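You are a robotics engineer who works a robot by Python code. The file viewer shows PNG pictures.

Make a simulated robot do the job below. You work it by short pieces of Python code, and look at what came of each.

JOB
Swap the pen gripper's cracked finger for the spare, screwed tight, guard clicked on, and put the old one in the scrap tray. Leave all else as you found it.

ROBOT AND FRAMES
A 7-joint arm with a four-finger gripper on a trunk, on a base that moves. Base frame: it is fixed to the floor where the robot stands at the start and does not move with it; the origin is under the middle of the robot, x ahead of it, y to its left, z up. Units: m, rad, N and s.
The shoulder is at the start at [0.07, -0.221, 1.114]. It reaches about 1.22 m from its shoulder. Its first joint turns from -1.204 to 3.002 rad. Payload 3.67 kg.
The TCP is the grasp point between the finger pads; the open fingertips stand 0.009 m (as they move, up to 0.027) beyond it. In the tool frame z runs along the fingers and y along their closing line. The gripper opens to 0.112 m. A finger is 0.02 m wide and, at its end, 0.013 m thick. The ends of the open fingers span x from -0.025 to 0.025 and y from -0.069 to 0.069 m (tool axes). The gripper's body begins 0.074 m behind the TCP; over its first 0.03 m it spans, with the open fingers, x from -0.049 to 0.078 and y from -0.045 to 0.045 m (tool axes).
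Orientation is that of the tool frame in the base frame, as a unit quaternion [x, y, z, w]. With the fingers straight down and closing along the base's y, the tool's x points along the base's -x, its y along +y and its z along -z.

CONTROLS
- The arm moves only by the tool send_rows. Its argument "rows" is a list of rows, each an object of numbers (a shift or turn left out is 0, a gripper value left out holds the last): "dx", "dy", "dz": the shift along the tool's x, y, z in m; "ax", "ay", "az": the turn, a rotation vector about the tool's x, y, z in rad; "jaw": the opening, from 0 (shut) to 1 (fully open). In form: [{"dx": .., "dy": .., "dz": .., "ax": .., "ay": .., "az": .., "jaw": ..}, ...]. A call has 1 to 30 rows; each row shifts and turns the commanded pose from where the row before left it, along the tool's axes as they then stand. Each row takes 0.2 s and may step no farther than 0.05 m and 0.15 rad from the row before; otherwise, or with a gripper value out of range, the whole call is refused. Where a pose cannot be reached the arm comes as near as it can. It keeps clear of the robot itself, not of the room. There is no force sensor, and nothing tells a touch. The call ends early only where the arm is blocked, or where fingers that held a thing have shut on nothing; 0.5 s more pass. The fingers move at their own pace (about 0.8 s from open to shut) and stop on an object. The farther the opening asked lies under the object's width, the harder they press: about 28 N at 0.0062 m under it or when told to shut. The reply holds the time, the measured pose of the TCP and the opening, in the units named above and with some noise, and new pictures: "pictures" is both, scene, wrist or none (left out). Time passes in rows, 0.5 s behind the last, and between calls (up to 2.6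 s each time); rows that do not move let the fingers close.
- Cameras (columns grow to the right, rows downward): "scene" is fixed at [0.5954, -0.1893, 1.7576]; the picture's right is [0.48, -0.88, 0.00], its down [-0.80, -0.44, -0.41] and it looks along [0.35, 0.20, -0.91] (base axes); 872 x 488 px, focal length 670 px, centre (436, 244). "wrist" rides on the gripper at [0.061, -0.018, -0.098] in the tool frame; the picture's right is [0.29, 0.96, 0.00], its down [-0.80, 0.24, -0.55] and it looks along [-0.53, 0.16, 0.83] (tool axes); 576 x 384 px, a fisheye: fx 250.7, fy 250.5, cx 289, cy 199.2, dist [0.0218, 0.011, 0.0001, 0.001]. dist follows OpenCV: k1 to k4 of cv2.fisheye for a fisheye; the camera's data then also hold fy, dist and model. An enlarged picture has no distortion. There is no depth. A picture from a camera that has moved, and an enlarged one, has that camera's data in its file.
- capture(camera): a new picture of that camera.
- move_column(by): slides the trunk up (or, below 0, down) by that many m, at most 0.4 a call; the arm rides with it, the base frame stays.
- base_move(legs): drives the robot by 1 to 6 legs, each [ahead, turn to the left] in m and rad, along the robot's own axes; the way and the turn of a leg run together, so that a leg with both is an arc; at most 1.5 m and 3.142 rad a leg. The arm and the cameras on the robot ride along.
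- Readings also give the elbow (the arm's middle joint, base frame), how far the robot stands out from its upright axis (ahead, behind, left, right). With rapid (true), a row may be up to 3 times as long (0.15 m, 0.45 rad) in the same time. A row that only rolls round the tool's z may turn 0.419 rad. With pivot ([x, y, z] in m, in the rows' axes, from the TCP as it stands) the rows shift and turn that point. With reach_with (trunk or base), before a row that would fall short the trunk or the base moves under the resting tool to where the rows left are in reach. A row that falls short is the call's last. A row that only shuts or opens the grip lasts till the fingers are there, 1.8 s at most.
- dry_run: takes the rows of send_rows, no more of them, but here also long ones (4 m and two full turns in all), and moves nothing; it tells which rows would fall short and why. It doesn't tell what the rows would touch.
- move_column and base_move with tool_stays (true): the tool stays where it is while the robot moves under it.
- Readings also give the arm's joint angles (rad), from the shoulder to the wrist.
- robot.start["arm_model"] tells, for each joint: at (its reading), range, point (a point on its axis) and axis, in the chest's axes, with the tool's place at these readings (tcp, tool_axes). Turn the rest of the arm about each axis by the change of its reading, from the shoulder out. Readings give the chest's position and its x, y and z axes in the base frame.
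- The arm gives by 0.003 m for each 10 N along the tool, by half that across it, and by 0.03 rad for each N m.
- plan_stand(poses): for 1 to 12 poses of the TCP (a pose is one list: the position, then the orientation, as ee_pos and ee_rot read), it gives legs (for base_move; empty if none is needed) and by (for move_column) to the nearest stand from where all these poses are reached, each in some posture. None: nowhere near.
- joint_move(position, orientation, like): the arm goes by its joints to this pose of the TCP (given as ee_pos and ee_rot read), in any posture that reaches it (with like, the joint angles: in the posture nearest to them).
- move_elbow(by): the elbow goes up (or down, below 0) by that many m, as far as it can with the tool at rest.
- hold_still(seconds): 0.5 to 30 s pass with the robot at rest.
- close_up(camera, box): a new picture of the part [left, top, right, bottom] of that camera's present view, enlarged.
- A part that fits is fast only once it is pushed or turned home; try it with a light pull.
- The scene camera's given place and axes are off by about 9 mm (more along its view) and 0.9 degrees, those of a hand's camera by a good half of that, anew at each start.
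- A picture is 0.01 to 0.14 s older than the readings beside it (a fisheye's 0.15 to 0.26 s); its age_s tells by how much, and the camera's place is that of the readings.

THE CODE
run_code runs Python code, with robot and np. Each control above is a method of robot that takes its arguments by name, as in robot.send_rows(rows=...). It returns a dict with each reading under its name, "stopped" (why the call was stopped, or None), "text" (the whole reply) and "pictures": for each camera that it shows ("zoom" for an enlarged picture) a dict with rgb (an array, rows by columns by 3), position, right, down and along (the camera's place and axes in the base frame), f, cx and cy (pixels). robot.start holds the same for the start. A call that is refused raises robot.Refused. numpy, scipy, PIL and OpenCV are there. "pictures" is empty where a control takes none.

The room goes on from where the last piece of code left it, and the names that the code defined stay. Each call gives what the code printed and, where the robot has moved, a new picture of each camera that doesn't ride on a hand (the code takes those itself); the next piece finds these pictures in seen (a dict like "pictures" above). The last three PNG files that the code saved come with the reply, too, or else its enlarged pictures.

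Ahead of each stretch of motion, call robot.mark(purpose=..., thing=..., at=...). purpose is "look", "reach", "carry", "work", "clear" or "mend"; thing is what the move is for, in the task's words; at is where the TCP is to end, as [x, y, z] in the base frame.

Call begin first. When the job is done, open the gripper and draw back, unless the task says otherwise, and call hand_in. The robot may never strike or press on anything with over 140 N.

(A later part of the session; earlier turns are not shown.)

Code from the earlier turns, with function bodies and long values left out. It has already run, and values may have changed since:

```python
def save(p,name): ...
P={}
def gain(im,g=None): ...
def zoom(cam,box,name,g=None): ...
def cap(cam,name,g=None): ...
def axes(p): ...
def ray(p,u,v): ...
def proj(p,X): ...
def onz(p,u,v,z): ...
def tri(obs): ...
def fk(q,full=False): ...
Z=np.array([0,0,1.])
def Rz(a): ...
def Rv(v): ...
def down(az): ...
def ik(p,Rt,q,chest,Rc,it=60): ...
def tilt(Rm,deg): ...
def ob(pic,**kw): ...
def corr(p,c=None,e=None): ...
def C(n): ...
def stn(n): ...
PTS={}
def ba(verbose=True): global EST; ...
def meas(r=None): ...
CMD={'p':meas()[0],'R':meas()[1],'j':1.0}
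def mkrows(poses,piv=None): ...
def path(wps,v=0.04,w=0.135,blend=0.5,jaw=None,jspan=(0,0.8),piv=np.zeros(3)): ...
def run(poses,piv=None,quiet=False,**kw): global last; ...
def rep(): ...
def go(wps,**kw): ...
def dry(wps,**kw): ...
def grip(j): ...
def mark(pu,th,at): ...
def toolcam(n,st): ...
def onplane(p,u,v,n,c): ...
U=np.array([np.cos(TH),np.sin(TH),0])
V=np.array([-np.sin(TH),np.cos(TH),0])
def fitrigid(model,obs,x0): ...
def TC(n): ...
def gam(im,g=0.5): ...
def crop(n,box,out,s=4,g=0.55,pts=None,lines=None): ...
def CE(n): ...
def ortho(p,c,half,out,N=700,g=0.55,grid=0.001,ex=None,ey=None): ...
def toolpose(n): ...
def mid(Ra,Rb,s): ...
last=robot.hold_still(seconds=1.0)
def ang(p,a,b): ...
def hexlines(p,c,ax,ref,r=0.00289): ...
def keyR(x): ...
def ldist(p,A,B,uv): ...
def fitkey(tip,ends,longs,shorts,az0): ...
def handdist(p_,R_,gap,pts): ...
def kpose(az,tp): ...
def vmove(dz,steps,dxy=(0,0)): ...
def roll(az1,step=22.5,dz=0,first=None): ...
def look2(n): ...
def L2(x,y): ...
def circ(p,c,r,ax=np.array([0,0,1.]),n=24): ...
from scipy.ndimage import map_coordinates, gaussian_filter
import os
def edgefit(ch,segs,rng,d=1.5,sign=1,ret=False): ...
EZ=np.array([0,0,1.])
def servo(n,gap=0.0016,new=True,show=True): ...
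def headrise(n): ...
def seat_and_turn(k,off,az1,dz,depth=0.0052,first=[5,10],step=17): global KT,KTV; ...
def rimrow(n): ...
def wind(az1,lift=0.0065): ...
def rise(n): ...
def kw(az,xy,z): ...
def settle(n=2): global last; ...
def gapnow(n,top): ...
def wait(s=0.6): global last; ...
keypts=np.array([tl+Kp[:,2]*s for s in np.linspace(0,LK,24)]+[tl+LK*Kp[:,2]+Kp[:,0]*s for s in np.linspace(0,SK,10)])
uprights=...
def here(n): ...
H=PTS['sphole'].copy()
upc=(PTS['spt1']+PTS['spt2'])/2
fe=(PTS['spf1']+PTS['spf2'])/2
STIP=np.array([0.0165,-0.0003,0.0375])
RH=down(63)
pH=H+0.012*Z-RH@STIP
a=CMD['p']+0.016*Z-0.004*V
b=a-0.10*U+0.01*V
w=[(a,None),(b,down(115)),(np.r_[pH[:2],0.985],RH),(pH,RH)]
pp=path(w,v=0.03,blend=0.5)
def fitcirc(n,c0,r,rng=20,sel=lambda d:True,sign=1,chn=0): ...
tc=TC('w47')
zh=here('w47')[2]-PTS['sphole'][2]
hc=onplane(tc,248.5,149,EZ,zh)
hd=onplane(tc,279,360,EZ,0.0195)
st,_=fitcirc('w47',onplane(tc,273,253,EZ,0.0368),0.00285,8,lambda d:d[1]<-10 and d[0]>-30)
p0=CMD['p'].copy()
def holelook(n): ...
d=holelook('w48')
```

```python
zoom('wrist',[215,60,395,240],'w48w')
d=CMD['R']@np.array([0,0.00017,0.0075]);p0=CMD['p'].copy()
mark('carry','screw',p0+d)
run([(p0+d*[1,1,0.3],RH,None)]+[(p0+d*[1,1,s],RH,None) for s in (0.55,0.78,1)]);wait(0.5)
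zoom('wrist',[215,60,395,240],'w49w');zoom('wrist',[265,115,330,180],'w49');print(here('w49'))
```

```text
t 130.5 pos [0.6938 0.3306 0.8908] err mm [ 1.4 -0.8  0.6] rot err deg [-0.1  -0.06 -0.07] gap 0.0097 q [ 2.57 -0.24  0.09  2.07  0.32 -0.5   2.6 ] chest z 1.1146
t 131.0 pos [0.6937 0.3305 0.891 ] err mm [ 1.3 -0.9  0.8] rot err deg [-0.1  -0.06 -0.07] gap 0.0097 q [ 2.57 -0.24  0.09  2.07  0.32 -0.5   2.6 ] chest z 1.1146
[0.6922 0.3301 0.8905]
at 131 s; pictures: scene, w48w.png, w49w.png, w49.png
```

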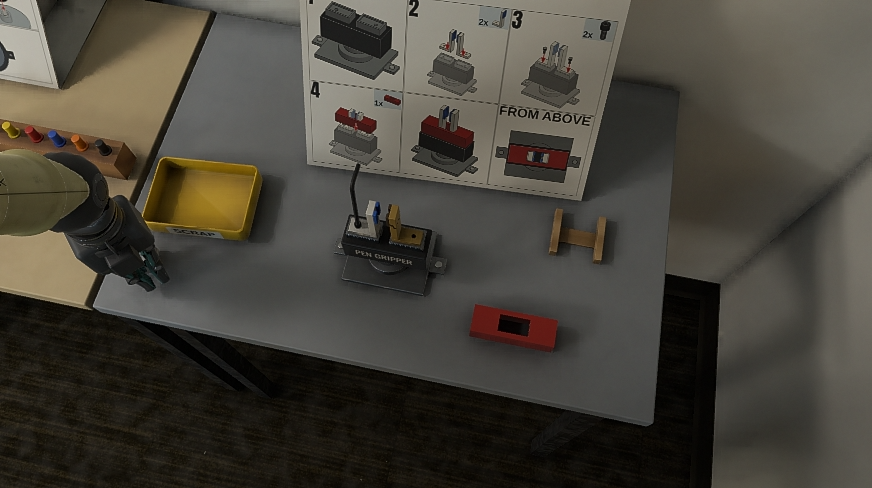

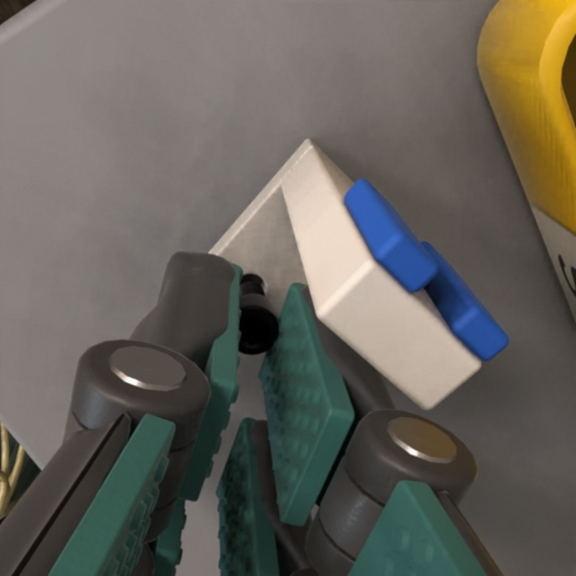

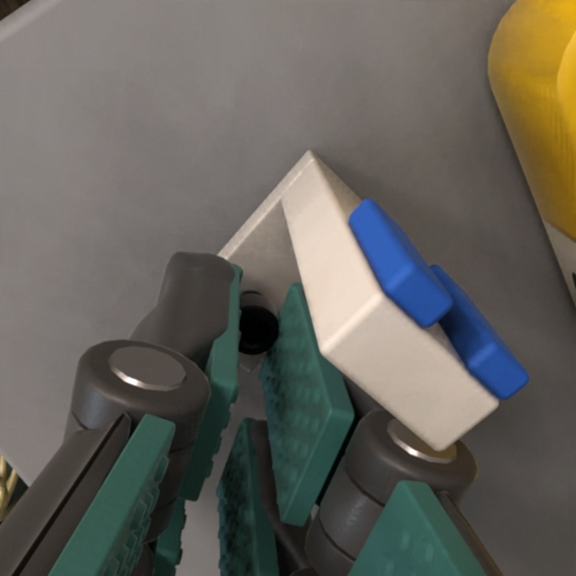

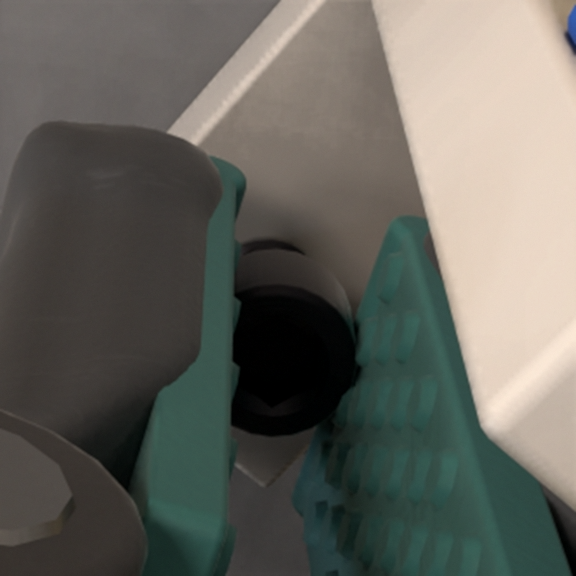

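```python
p1=CMD['p']-0.0025*Z
mark('carry','screw',p1);run([(p1,RH,None)])
mark('clear','screw',p1+0.08*Z);grip(0.145)
go([(p1+0.025*Z-0.001*RH[:,0],None)],v=0.012)
zoom('wrist',[215,60,395,240],'w50');
print([tri([(C('s0'),*a),(CE('w1'),*b)]) for a,b in [((143,220),(366,174)),((246,232),(288,125)),((261,168),(256,184)),((161,158),(330,218))]])
```

```text
t 131.5 pos [0.6928 0.3298 0.89  ] err mm [ 0.4 -1.6  2.3] rot err deg [ 0.06 -0.1  -0.07] gap 0.0097 q [ 2.57 -0.24  0.09  2.07  0.32 -0.49  2.6 ] chest z 1.1141
t 132.4 pos [0.6921 0.3307 0.8887] err mm [-0.3 -0.7  1. ] rot err deg [ 0.06 -0.1  -0.07] gap 0.016 q [ 2.56 -0.24  0.09  2.07  0.33 -0.49  2.6 ] chest z 1.114
t 133.5 pos [0.6913 0.33   0.9144] err mm [-0.6 -0.5  1.7] rot err deg [ 0.06 -0.1  -0.07] gap 0.016 q [ 2.61 -0.25  0.09  2.07  0.33 -0.54  2.6 ] chest z 1.114
[(array([0.7467, 0.3775, 0.8887]), array([0.0013, 0.0013])), (array([0.8013, 0.2445, 0.8804]), array([0.0034, 0.0034])), (array([0.9139, 0.3044, 0.844 ]), array([0.0001, 0.0001])), (array([0.8649, 0.4803, 0.8018]), array([0.0001, 0.0001]))]
at 133 s; pictures: scene, w50.png
```

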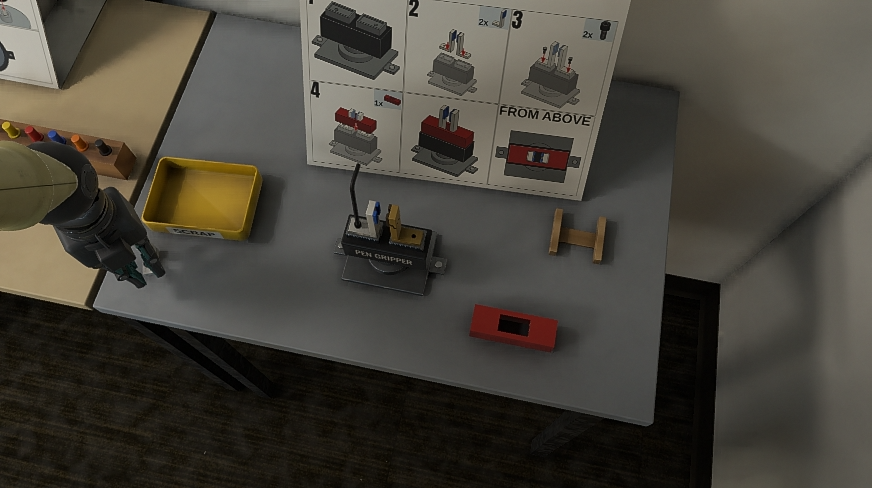

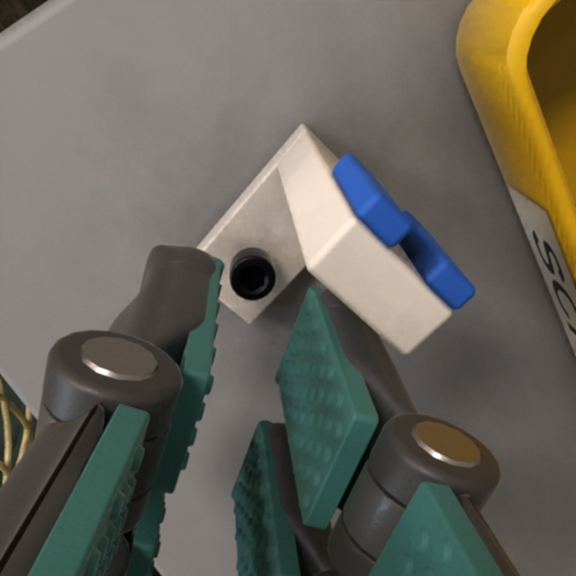

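```python
CMD['p']=CMD['p']+[-0.0002,-0.0009,0.0013]
Sc=PTS['screw'].copy();ZTOP=PTS['yf'][2];print(PTS['yf'],PTS['uF'],PTS['uB'])
UPC=Sc+0.0237*V;UPC[2]=1.0062
RO=down(107.5);pO=UPC-RO@np.array([0.0155,0,0.006])
w=[(CMD['p']+0.05*Z-0.004*RH[:,0],None),(np.r_[(pO-0.075*U+0.035*V)[:2],1.055],down(104)),(np.r_[pO[:2],1.052],RO),(pO,RO)]
pp=path(w,v=0.03,blend=0.4,jaw=0.29,jspan=(0.2,0.7))
print([(round(float(handdist(a,b,0.032,keypts)),3),round(float(handdist(a,b,0.032,uprights)),3)) for a,b,_ in pp])
mark('reach','cracked finger',pO);run(pp);wait(0.5)
zoom('wrist',[205,80,405,300],'w51');zoom('scene',[330,160,460,275],'s51');print(here('w51'),pO)
```

```text
[0.8771 0.0319 1.0072] [0.8776 0.0315 0.9437] [0.8956 0.0373 0.9433]
[(0.239, 0.25), (0.236, 0.247), (0.215, 0.226), (0.188, 0.2), (0.163, 0.176), (0.139, 0.153), (0.118, 0.133), (0.101, 0.108), (0.08, 0.086), (0.064, 0.066), (0.055, 0.047), (0.05, 0.039), (0.047, 0.035), (0.033, 0.023), (0.027, 0.018), (0.037, 0.014), (0.039, 0.006), (0.039, 0.006)]
t 137.7 pos [0.8899 0.0246 1.0118] err mm [ 0.   0.7 -0.4] rot err deg [ 0.16  0.02 -0.25] gap 0.031 q [ 2.8   0.34 -0.27  1.99 -0.31 -0.75  1.75] chest z 1.1143
t 138.2 pos [0.8899 0.0246 1.0118] err mm [ 0.   0.7 -0.4] rot err deg [ 0.16  0.02 -0.25] gap 0.031 q [ 2.8   0.34 -0.27  1.99 -0.31 -0.75  1.75] chest z 1.1143
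[0.8892 0.0244 1.0112] [0.8899 0.0239 1.0122]
at 138 s; pictures: scene, w51.png, s51.png
```

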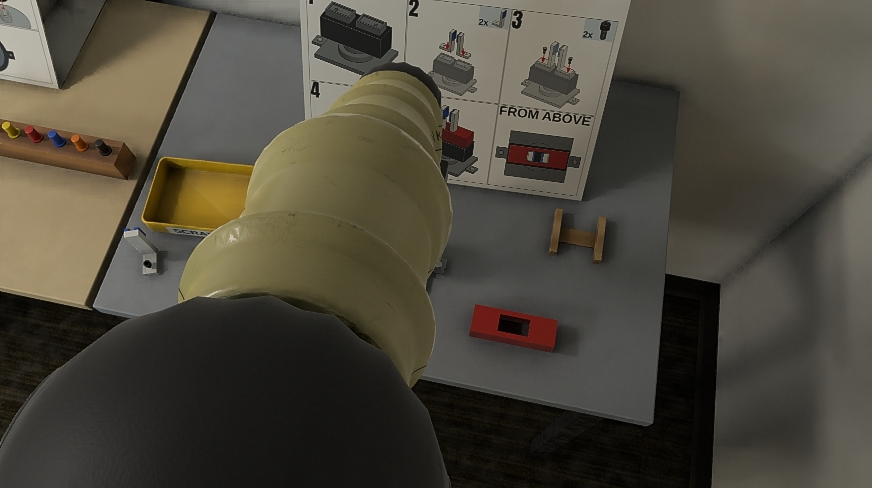

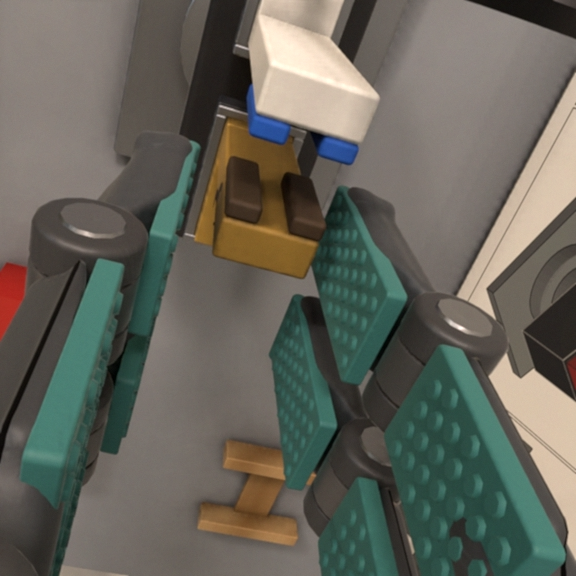

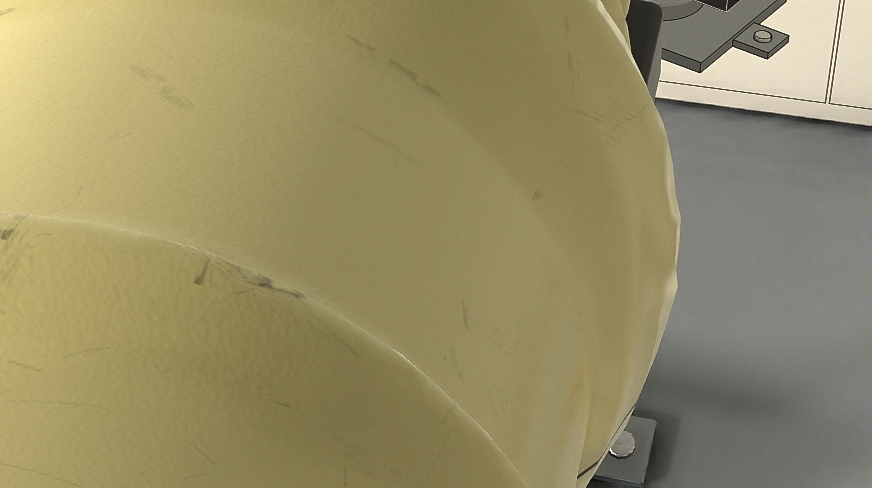

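```python
cs=np.array([onplane(TC('w51'),*uv,EZ,0.0045) for uv in [(214,255),(304,278)]]);print(cs)
TR=np.array([onz(C('s0'),*uv,0.889) for uv in [(143,220),(246,232),(261,168),(161,158)]]);print(TR,TR.mean(0))
yo=cs[:,1].mean();assert abs(yo)<0.002
p1=CMD['p']+RO@np.array([0,yo,0])
mark('reach','cracked finger',p1);run([(p1,RO,0.22),(p1,RO,0.08)])
mark('carry','cracked finger',p1+0.018*Z);go([(p1+0.018*Z,None)],v=0.006)
zoom('wrist',[205,80,405,300],'w52');
```

```text
[[ 0.0116 -0.0083  0.0045]
 [ 0.0117  0.0106  0.0045]]
[[0.7468 0.3789 0.889 ]
 [0.8026 0.2398 0.889 ]
 [0.8982 0.2805 0.889 ]
 [0.8402 0.4199 0.889 ]] [0.822  0.3298 0.889 ]
t 138.9 pos [0.891  0.0233 1.0107] err mm [-0.  -1.  -1.5] rot err deg [ 0.14  0.18 -0.09] gap 0.0201 q [ 2.8   0.34 -0.27  1.99 -0.31 -0.75  1.75] chest z 1.1143
t 140.0 pos [0.8921 0.0241 1.029 ] err mm [ 1.1 -0.2 -1.2] rot err deg [ 0.23  0.12 -0.25] gap 0.0201 q [ 2.82  0.33 -0.27  1.98 -0.3  -0.78  1.74] chest z 1.1143
at 140 s; pictures: scene, w52.png
```

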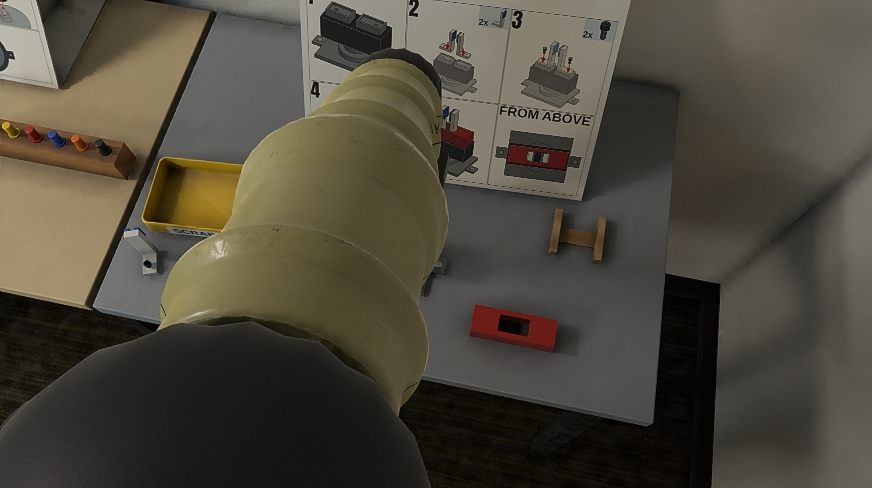

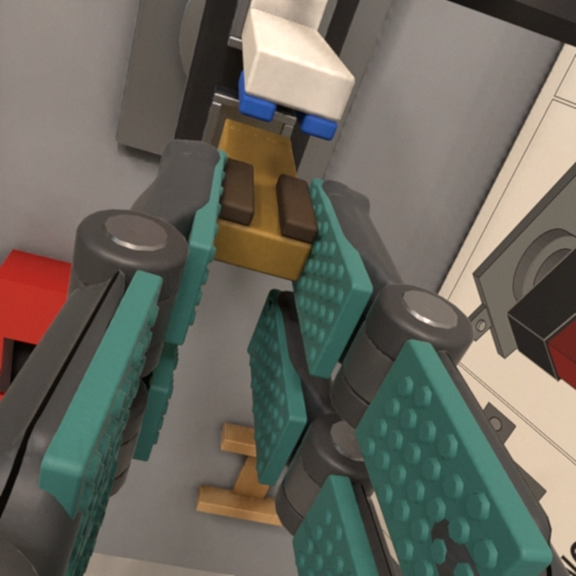

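```python
RB=down(180);pB=np.r_[TR.mean(0)[:2],0.929]
a=CMD['p']-0.085*U+0.005*V+0.003*Z
w=[(a,down(112)),(a+0.11*V,down(140)),(pB+0.065*Z,RB),(pB+0.008*Z,RB)]
pp=path(w,v=0.03,blend=0.5)+[(pB+0.003*Z,RB,None),(pB,RB,None)]
print([(round(float(handdist(a,b,0.02,keypts)),3),round(float(handdist(a,b,0.02,uprights[72:])),3)) for a,b,_ in pp])
mark('carry','cracked finger',pB);run(pp);wait(0.5)
zoom('wrist',[175,40,435,300],'w53');zoom('scene',[120,130,290,260],'s53');zoom('scene',[372,195,454,265],'s53p');print(here('w53'))
```

```text
[(0.038, 0.011), (0.039, 0.014), (0.053, 0.039), (0.058, 0.048), (0.052, 0.04), (0.046, 0.046), (0.062, 0.068), (0.078, 0.083), (0.085, 0.094), (0.086, 0.106), (0.098, 0.125), (0.12, 0.149), (0.145, 0.174), (0.172, 0.201), (0.186, 0.215), (0.187, 0.213), (0.187, 0.212), (0.187, 0.212), (0.187, 0.212)]
t 144.0 pos [0.8209 0.3305 0.9304] err mm [-1.1  0.7  1.4] rot err deg [-0.23  0.11 -0.34] gap 0.0201 q [ 2.44  0.24  0.31  1.82 -0.57 -0.76  1.16] chest z 1.1141
t 144.5 pos [0.821  0.3306 0.9304] err mm [-1.   0.8  1.4] rot err deg [-0.23  0.11 -0.34] gap 0.0201 q [ 2.44  0.24  0.31  1.82 -0.57 -0.76  1.16] chest z 1.1141
[0.8209 0.3306 0.9301]
at 145 s; pictures: scene, w53.png, s53.png, s53p.png
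```

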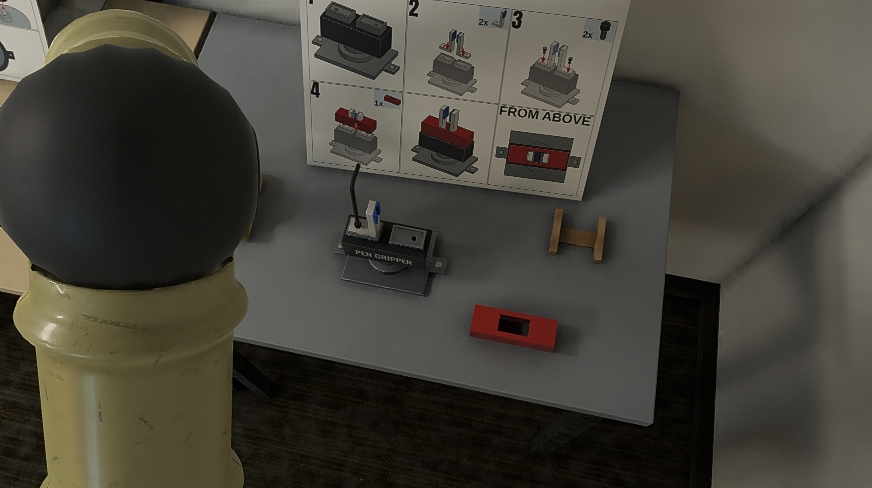

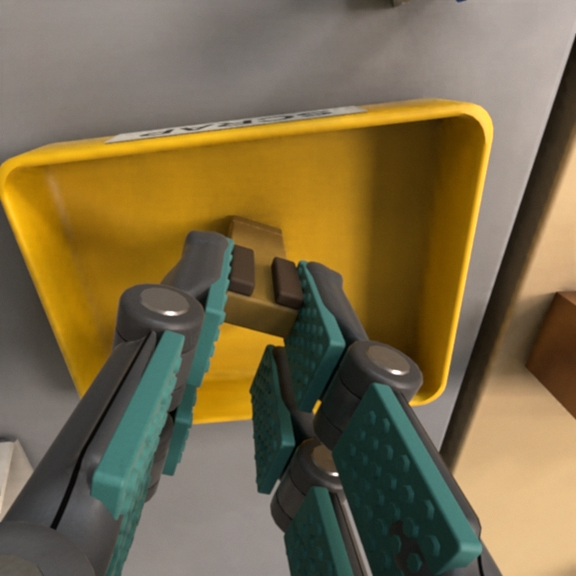

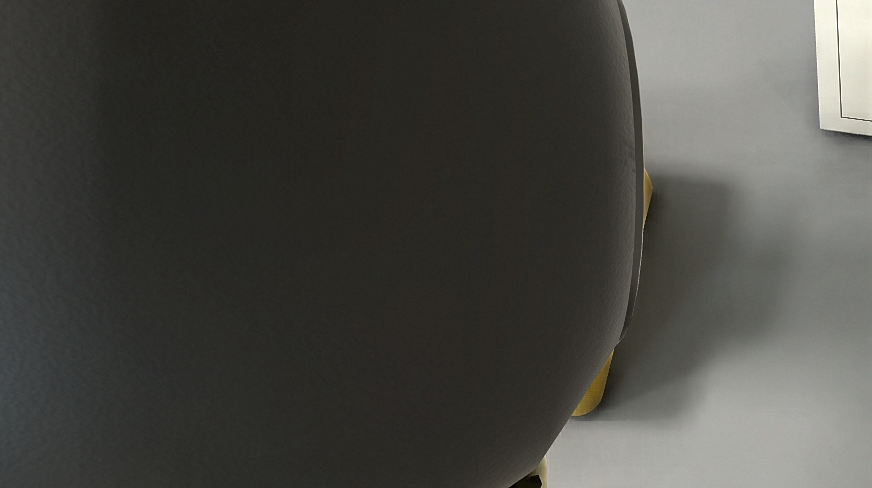

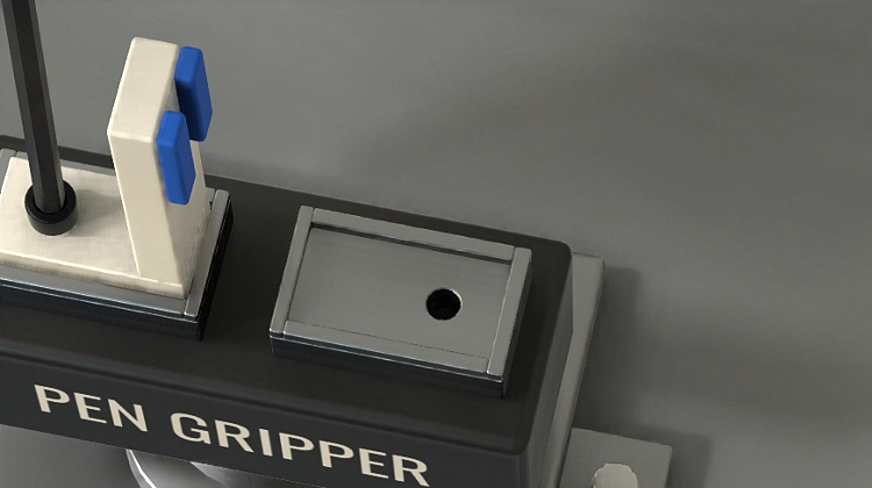

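```python
mark('clear','cracked finger',CMD['p']+0.035*Z)
p1=CMD['p']-0.001*Z
run([(p1,RB,None),(p1,RB,0.2),(p1,RB,0.3)])
RN=down(218.2);UN=(PTS['spt1']+PTS['spt2'])/2-0.0043*RN[:,0];print(UN)
pN=UN-RN@np.array([-0.015,0,0.003])
w=[(p1+0.04*Z,None),(pN+0.045*Z,RN),(pN,RN)]
pp=path(w,v=0.025,blend=0.4);print([np.round(a,3).tolist() for a,_,_ in pp])
mark('reach','spare finger',pN);run(pp);wait(0.5)
zoom('wrist',[205,60,405,340],'w54');zoom('scene',[90,130,290,300],'s54');print(here('w54'),pN)
```

```text
t 145.4 pos [0.8218 0.3307 0.9271] err mm [-0.2  0.9 -0.9] rot err deg [-0.11  0.   -0.34] gap 0.0339 q [ 2.44  0.24  0.31  1.83 -0.57 -0.75  1.16] chest z 1.114
[0.7173 0.3589 0.9217]
[[0.822, 0.33, 0.942], [0.82, 0.33, 0.962], [0.803, 0.333, 0.968], [0.782, 0.337, 0.969], [0.76, 0.34, 0.969], [0.739, 0.344, 0.969], [0.718, 0.348, 0.969], [0.706, 0.349, 0.958], [0.706, 0.35, 0.936], [0.706, 0.35, 0.925]]
t 147.9 pos [0.7046 0.3498 0.9236] err mm [-0.9  0.2 -1.1] rot err deg [-0.07 -0.15 -0.28] gap 0.0339 q [ 2.46  0.25  0.48  2.01 -0.77 -0.72  0.84] chest z 1.1145
t 148.4 pos [0.7045 0.35   0.9236] err mm [-1.   0.4 -1.1] rot err deg [-0.07 -0.15 -0.28] gap 0.0339 q [ 2.46  0.25  0.48  2.01 -0.77 -0.72  0.84] chest z 1.1145
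[0.7039 0.3496 0.9233] [0.7055 0.3496 0.9247]
at 148 s; pictures: scene, w54.png, s54.png
```

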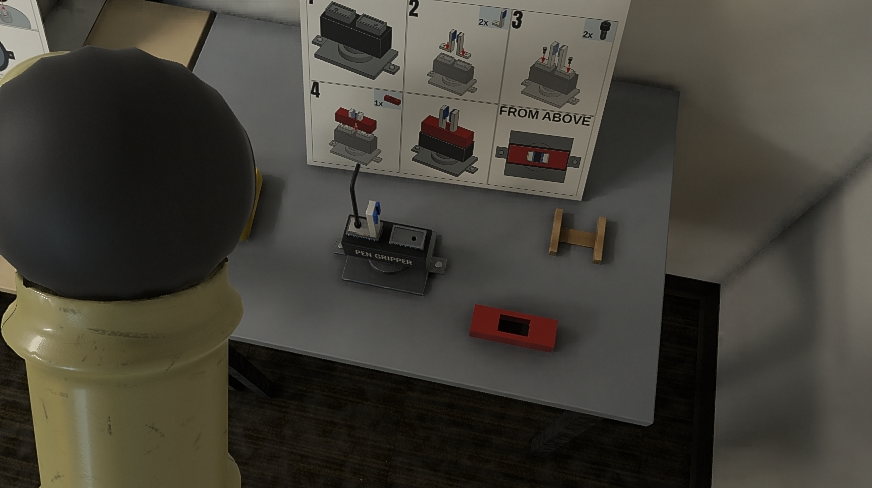

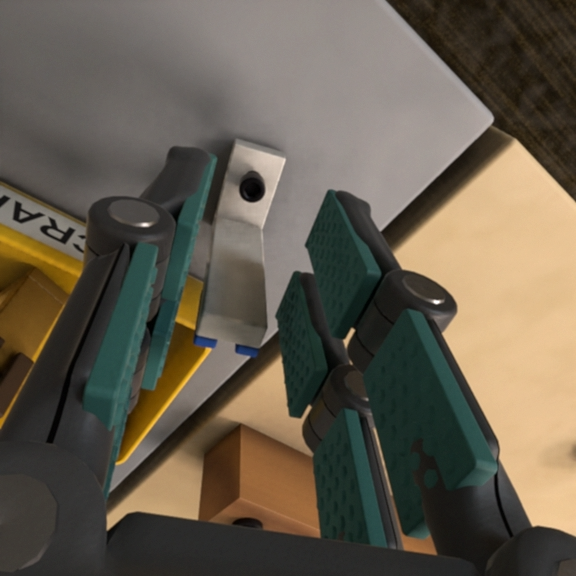

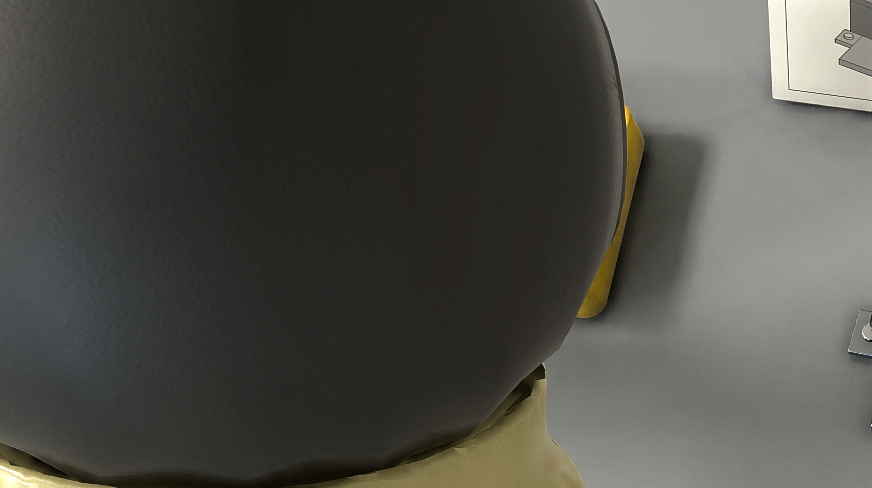

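```python
zf=0.9234-0.8584
cs=np.array([onplane(TC('w54'),*uv,EZ,0.002) for uv in [(195,334),(260,348)]]);print(cs)
print(np.array([onplane(TC('w54'),*uv,EZ,zf) for uv in [(235,144),(286,158),(216,216),(263,228)]]))
yo=cs[:,1].mean();assert abs(yo)<0.004
p1=CMD['p']+RN@np.array([cs[:,0].mean()+0.0195,yo,0])
mark('reach','spare finger',p1);run([(p1,RN,0.25),(p1,RN,0.21),(p1,RN,0.08)]);wait(0.6)
zoom('wrist',[205,60,405,340],'w55w');zoom('wrist',[262,105,332,175],'w55');print(here('w55'));NG=here('w55')
```

```text
[[-0.0205 -0.0106  0.002 ]
 [-0.0204  0.0097  0.002 ]]
[[ 0.0189 -0.011   0.065 ]
 [ 0.0194  0.0088  0.065 ]
 [-0.0112 -0.0107  0.065 ]
 [-0.0109  0.0093  0.065 ]]
t 149.3 pos [0.7066 0.3505 0.9237] err mm [ 0.   0.7 -1. ] rot err deg [ 0.04 -0.11 -0.28] gap 0.0199 q [ 2.45  0.25  0.48  2.   -0.77 -0.72  0.84] chest z 1.1145
t 149.9 pos [0.7066 0.3505 0.9237] err mm [ 0.   0.7 -1. ] rot err deg [ 0.04 -0.11 -0.28] gap 0.0199 q [ 2.45  0.25  0.48  2.   -0.77 -0.72  0.84] chest z 1.1145
[0.7066 0.3501 0.9241]
at 150 s; pictures: scene, w55w.png, w55.png
```

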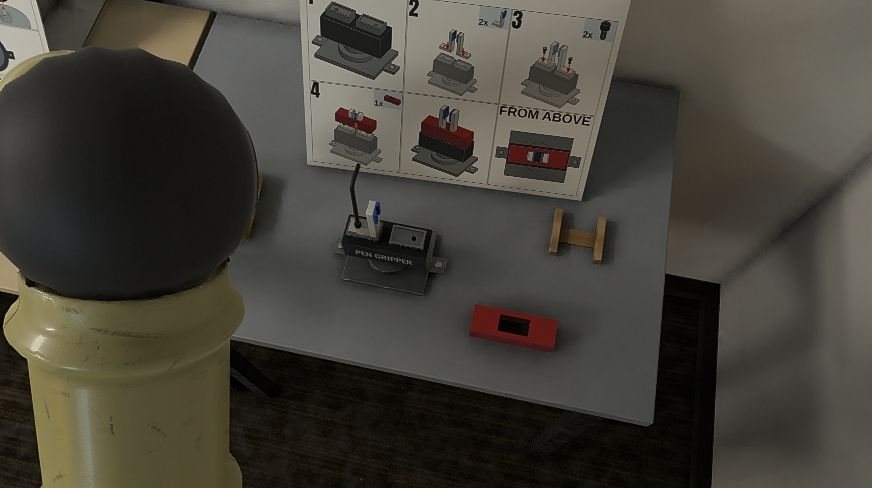

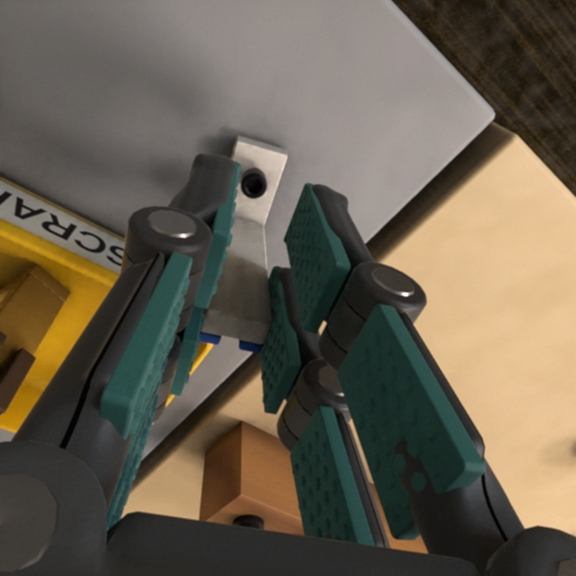

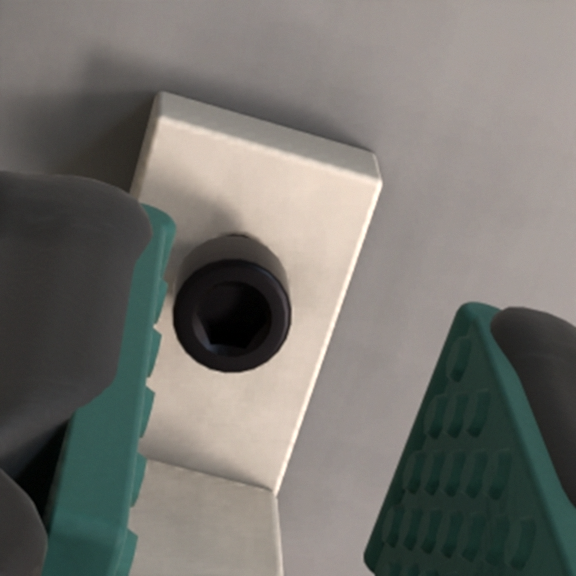

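```python
ZF=NG[2]-0.8584;tc=TC('w55')
ft=np.array([onplane(tc,*uv,EZ,ZF) for uv in [(158,117),(382,185),(275,493)]]);fb=np.array([onplane(tc,*uv,EZ,ZF+0.008) for uv in [(159,91),(377,153)]]);print(ft,fb,onplane(tc,232,315,EZ,ZF-0.01))
HT=np.array([ft[:2,0].mean()-0.0113,ft[:2,1].mean(),ZF]);print(HT)
RP=down(287.5);pP=np.r_[Sc[:2],0.9435]-RP@HT;print(pP)
hov=pP+0.016*Z
w=[(CMD['p']+0.07*Z,None),(hov-0.08*U+0.03*V+0.012*Z,down(280)),(hov-0.025*U-0.003*V+0.01*Z,RP),(hov+0.008*Z,RP)]
pp=path(w,v=0.026,blend=0.45)+[(hov+0.003*Z,RP,None),(hov,RP,None)]
pp=[(CMD['p']+0.004*Z,CMD['R'],None)]+pp
print([(round(float(handdist(a,b,0.02,keypts)),3),round(float(handdist(a,b,0.02,uprights[72:])),3)) for a,b,_ in pp])
print(robot.dry_run(rows=mkrows(pp))['text'])
mark('carry','spare finger',pP);run(pp);wait(1.0)
zoom('wrist',[205,60,405,340],'w56w');zoom('wrist',[262,95,342,175],'w56');zoom('scene',[372,195,454,265],'s56');print(here('w56'),last['chest axes'][2])
```

```text
[[ 0.0199 -0.0105  0.0657]
 [ 0.0199  0.0092  0.0657]
 [-0.0101  0.0092  0.0657]] [[ 0.0199 -0.0106  0.0737]
 [ 0.0202  0.0093  0.0737]] [ 0.0089 -0.0008  0.0557]
[ 0.0086 -0.0006  0.0657]
[0.8892 0.0241 1.0092]
[(0.263, 0.276), (0.264, 0.276), (0.265, 0.277), (0.263, 0.278), (0.247, 0.262), (0.223, 0.237), (0.199, 0.212), (0.176, 0.188), (0.155, 0.165), (0.133, 0.142), (0.112, 0.12), (0.093, 0.099), (0.077, 0.08), (0.065, 0.065), (0.055, 0.055), (0.048, 0.049), (0.045, 0.043), (0.044, 0.036), (0.037, 0.019), (0.038, 0.009), (0.041, 0.013), (0.039, 0.012), (0.039, 0.012), (0.039, 0.012)]
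every row is in reach
t 155.0 pos [0.8906 0.0233 1.0229] err mm [ 1.4 -0.8 -2.3] rot err deg [0.02 0.41 0.07] gap 0.0199 q [ 2.74  1.14  0.42  1.98 -1.21 -1.4  -0.69] chest z 1.1144
t 156.0 pos [0.8906 0.0231 1.0232] err mm [ 1.4 -1.  -2. ] rot err deg [0.02 0.41 0.07] gap 0.0199 q [ 2.74  1.14  0.42  1.98 -1.21 -1.4  -0.69] chest z 1.1144
[0.8898 0.0235 1.0232] [0.0006, -0.0005, 1.0]
at 156 s; pictures: scene, w56w.png, w56.png, s56.png
```

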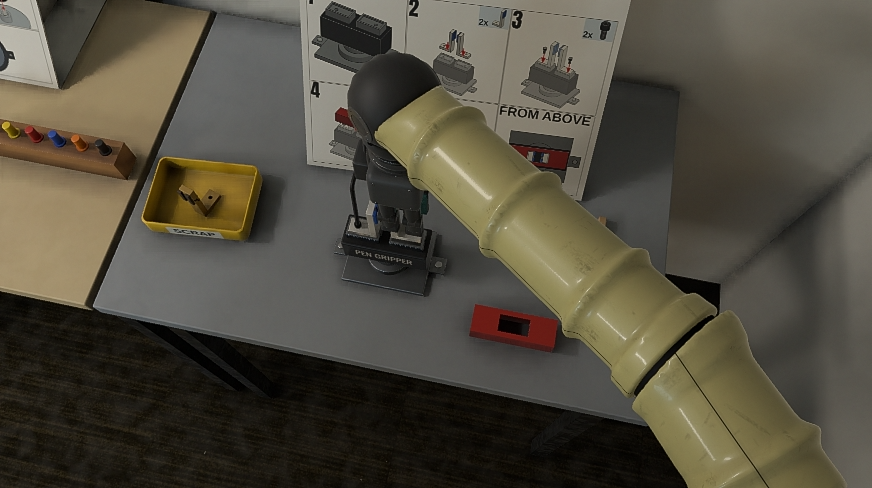

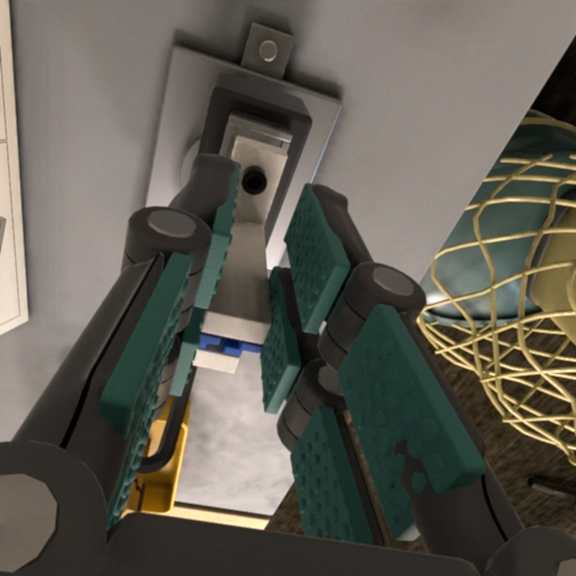

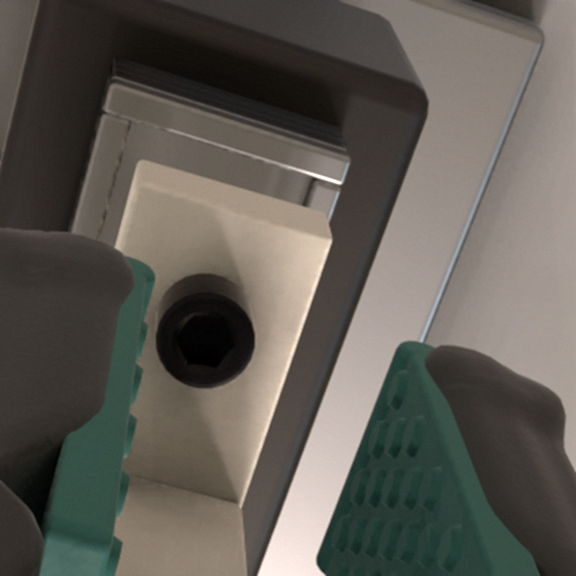

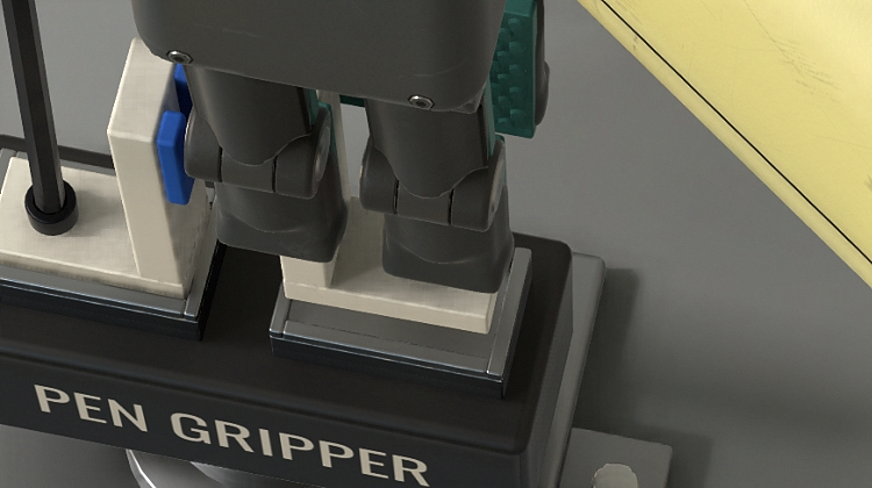

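```python
a,ra=tri([(C('w56'),314,177),(C('s56'),489,359)]);b,rb=tri([(C('w56'),327.5,212),(C('s56'),486.5,334)])
print(a,ra,b,rb,'d u,v,z',(a-b)@U,(a-b)@V,(a-b)[2])
a2=onz(C('w56'),131,121,a[2]);a1=onz(C('w56'),314,177,a[2]);b2=onz(C('w56'),136,159,b[2]);b1=onz(C('w56'),327.5,212,b[2])
print('wrist: widths',(a2-a1)@U,(b2-b1)@U,'skew',(a2-a1)@V,(b2-b1)@V,'mid diff',((a1+a2-b1-b2)/2)@U,((a1+a2-b1-b2)/2)@V)
a3=onz(C('s56'),287,321,a[2]);a4=onz(C('s56'),489,359,a[2]);b3=onz(C('s56'),285,297,b[2]);b4=onz(C('s56'),486.5,334,b[2])
print('scene: lengths',(a3-a4)@V,(b3-b4)@V,'skew',(a3-a4)@U,(b3-b4)@U,'mid diff',((a3+a4-b3-b4)/2)@U,((a3+a4-b3-b4)/2)@V)
crop('s56',[260,240,540,400],'a',4,g=0.8,pts=[(489,359),(287,321),(486.5,334),(285,297)]);crop('w56',[90,50,370,260],'b',4,g=0.8,pts=[(314,177),(131,121),(327.5,212),(136,159)])
ortho(C('s53p'),np.r_[(Sc+0.008*V)[:2],a[2]],0.028,'c',N=840,g=0.8,grid=0.005);
```

```text
[0.886  0.0022 0.9369] [0. 0.] [0.8856 0.0021 0.9497] [0.0002 0.0002] d u,v,z 0.00039630707863730325 2.1556202050719656e-05 -0.012793960533550752
wrist: widths 0.02064942489597984 0.02021282455707967 skew 3.257415635886785e-05 0.0004997927160231022 mid diff 0.000656673003125465 -1.8242282347508284e-05
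scene: lengths 0.03938353660164556 0.03872363810542304 skew -3.4614103301286283e-06 -0.00016841273628037792 mid diff 0.0004131047120024101 0.0001640205446695827
at 156 s; pictures: a.png, b.png, c.png
```

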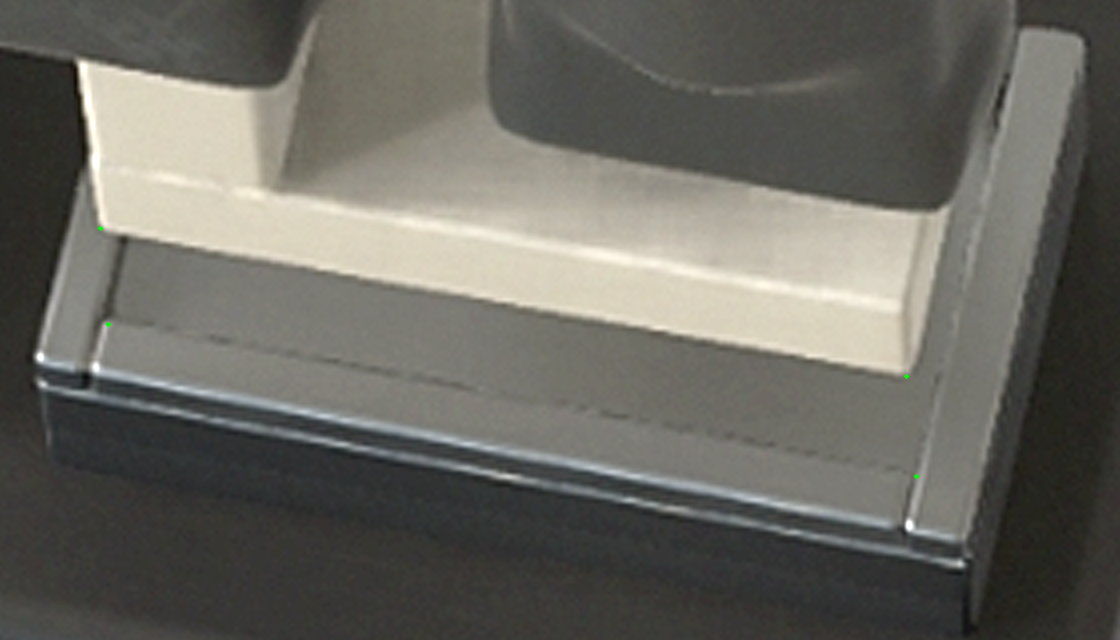

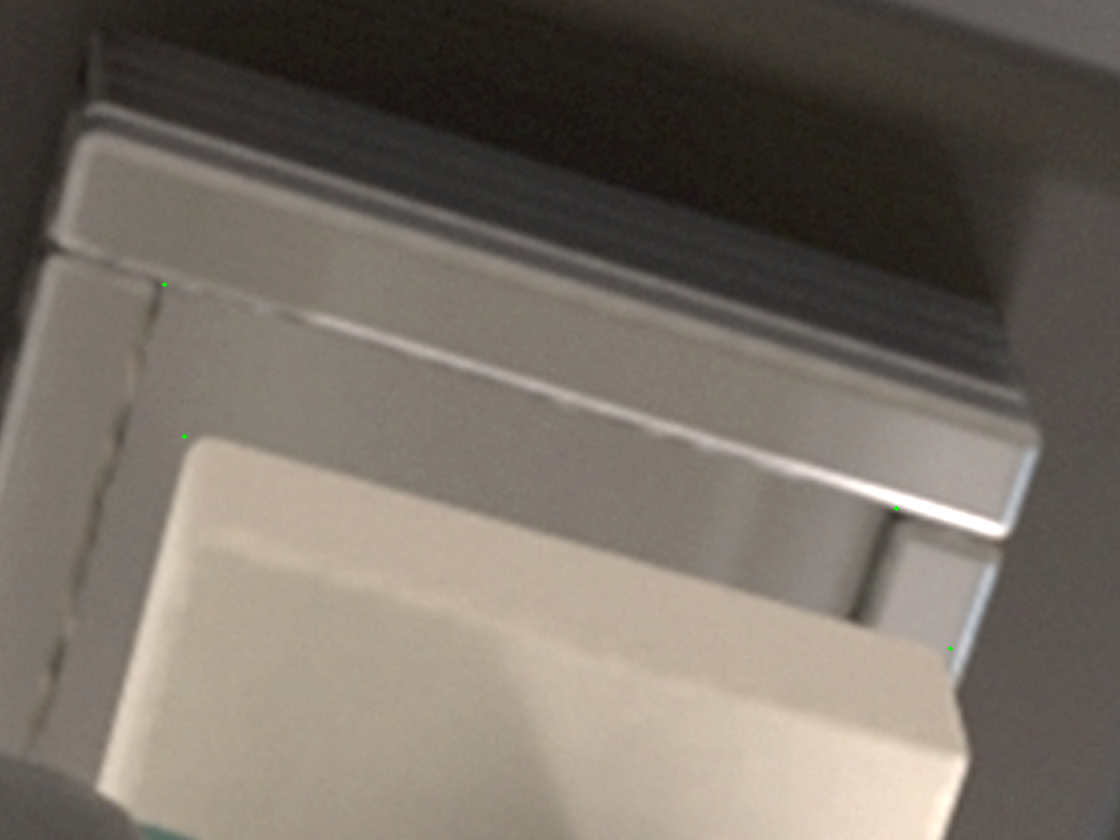

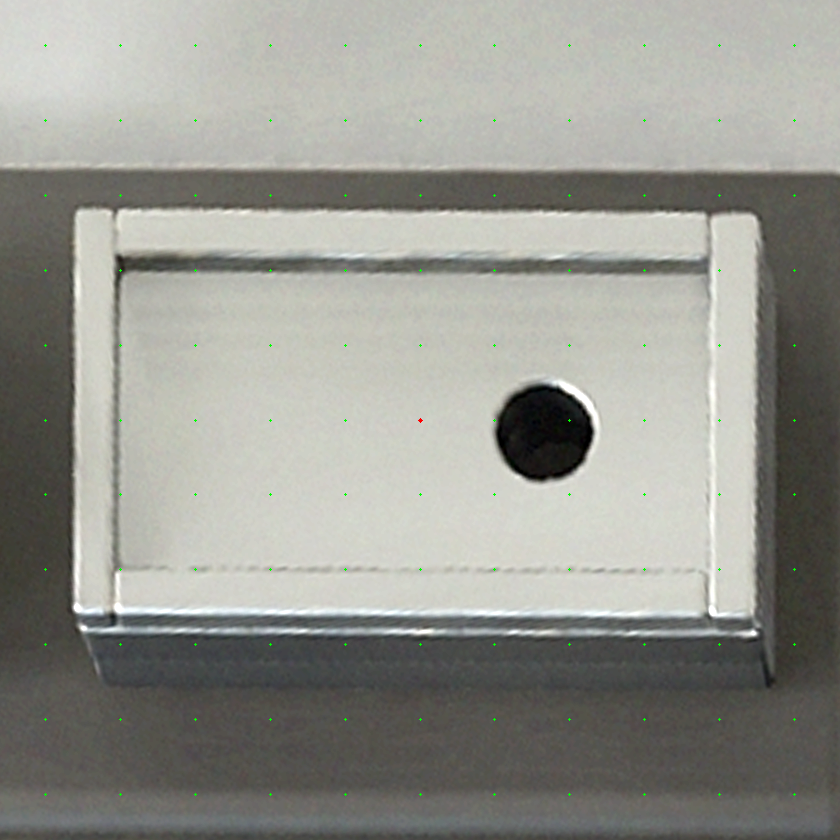

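```python
d=0.0006*U+0.0001*V-0.0093*Z;p0=CMD['p'].copy()
mark('carry','spare finger',p0+d)
run([(p0+d*[1,1,0.35],RP,None),(p0+d*[1,1,0.75],RP,None),(p0+d,RP,None)]);wait(0.7)
zoom('wrist',[262,95,342,175],'w57');zoom('scene',[372,195,454,265],'s57');print(here('w57'),last['chest axes'][2])
def seatview(n):
    g=here('w'+n)[2]-ZF-0.008-0.9376;print('gap',g);tc=TC('w'+n)
    f0=np.array([[0.02005,-0.0106,ZF+0.008+g],[0.02005,0.0094,ZF+0.008+g]])
    ln=[(proj(tc,f0[0]),proj(tc,f0[1]))]+[(proj(tc,f),proj(tc,f-[0.01,0,0])) for f in f0]
    crop('s'+n,[260,240,540,400],'a',4,g=0.8);crop('w'+n,[90,80,370,290],'b',4,g=0.8,lines=ln)
seatview('57')
```

```text
t 157.6 pos [0.8881 0.0242 1.0147] err mm [-1.6 -0.2 -1.2] rot err deg [0.02 0.41 0.07] gap 0.0199 q [ 2.73  1.14  0.42  1.99 -1.22 -1.39 -0.68] chest z 1.1144
t 158.3 pos [0.8897 0.0227 1.0145] err mm [-0.  -1.7 -1.4] rot err deg [0.02 0.41 0.07] gap 0.0199 q [ 2.73  1.14  0.42  1.99 -1.22 -1.39 -0.69] chest z 1.1144
[0.8894 0.0241 1.0145] [0.0006, -0.0005, 1.0]
gap 0.0032512294257552865
at 158 s; pictures: scene, s57.png, a.png, b.png
```

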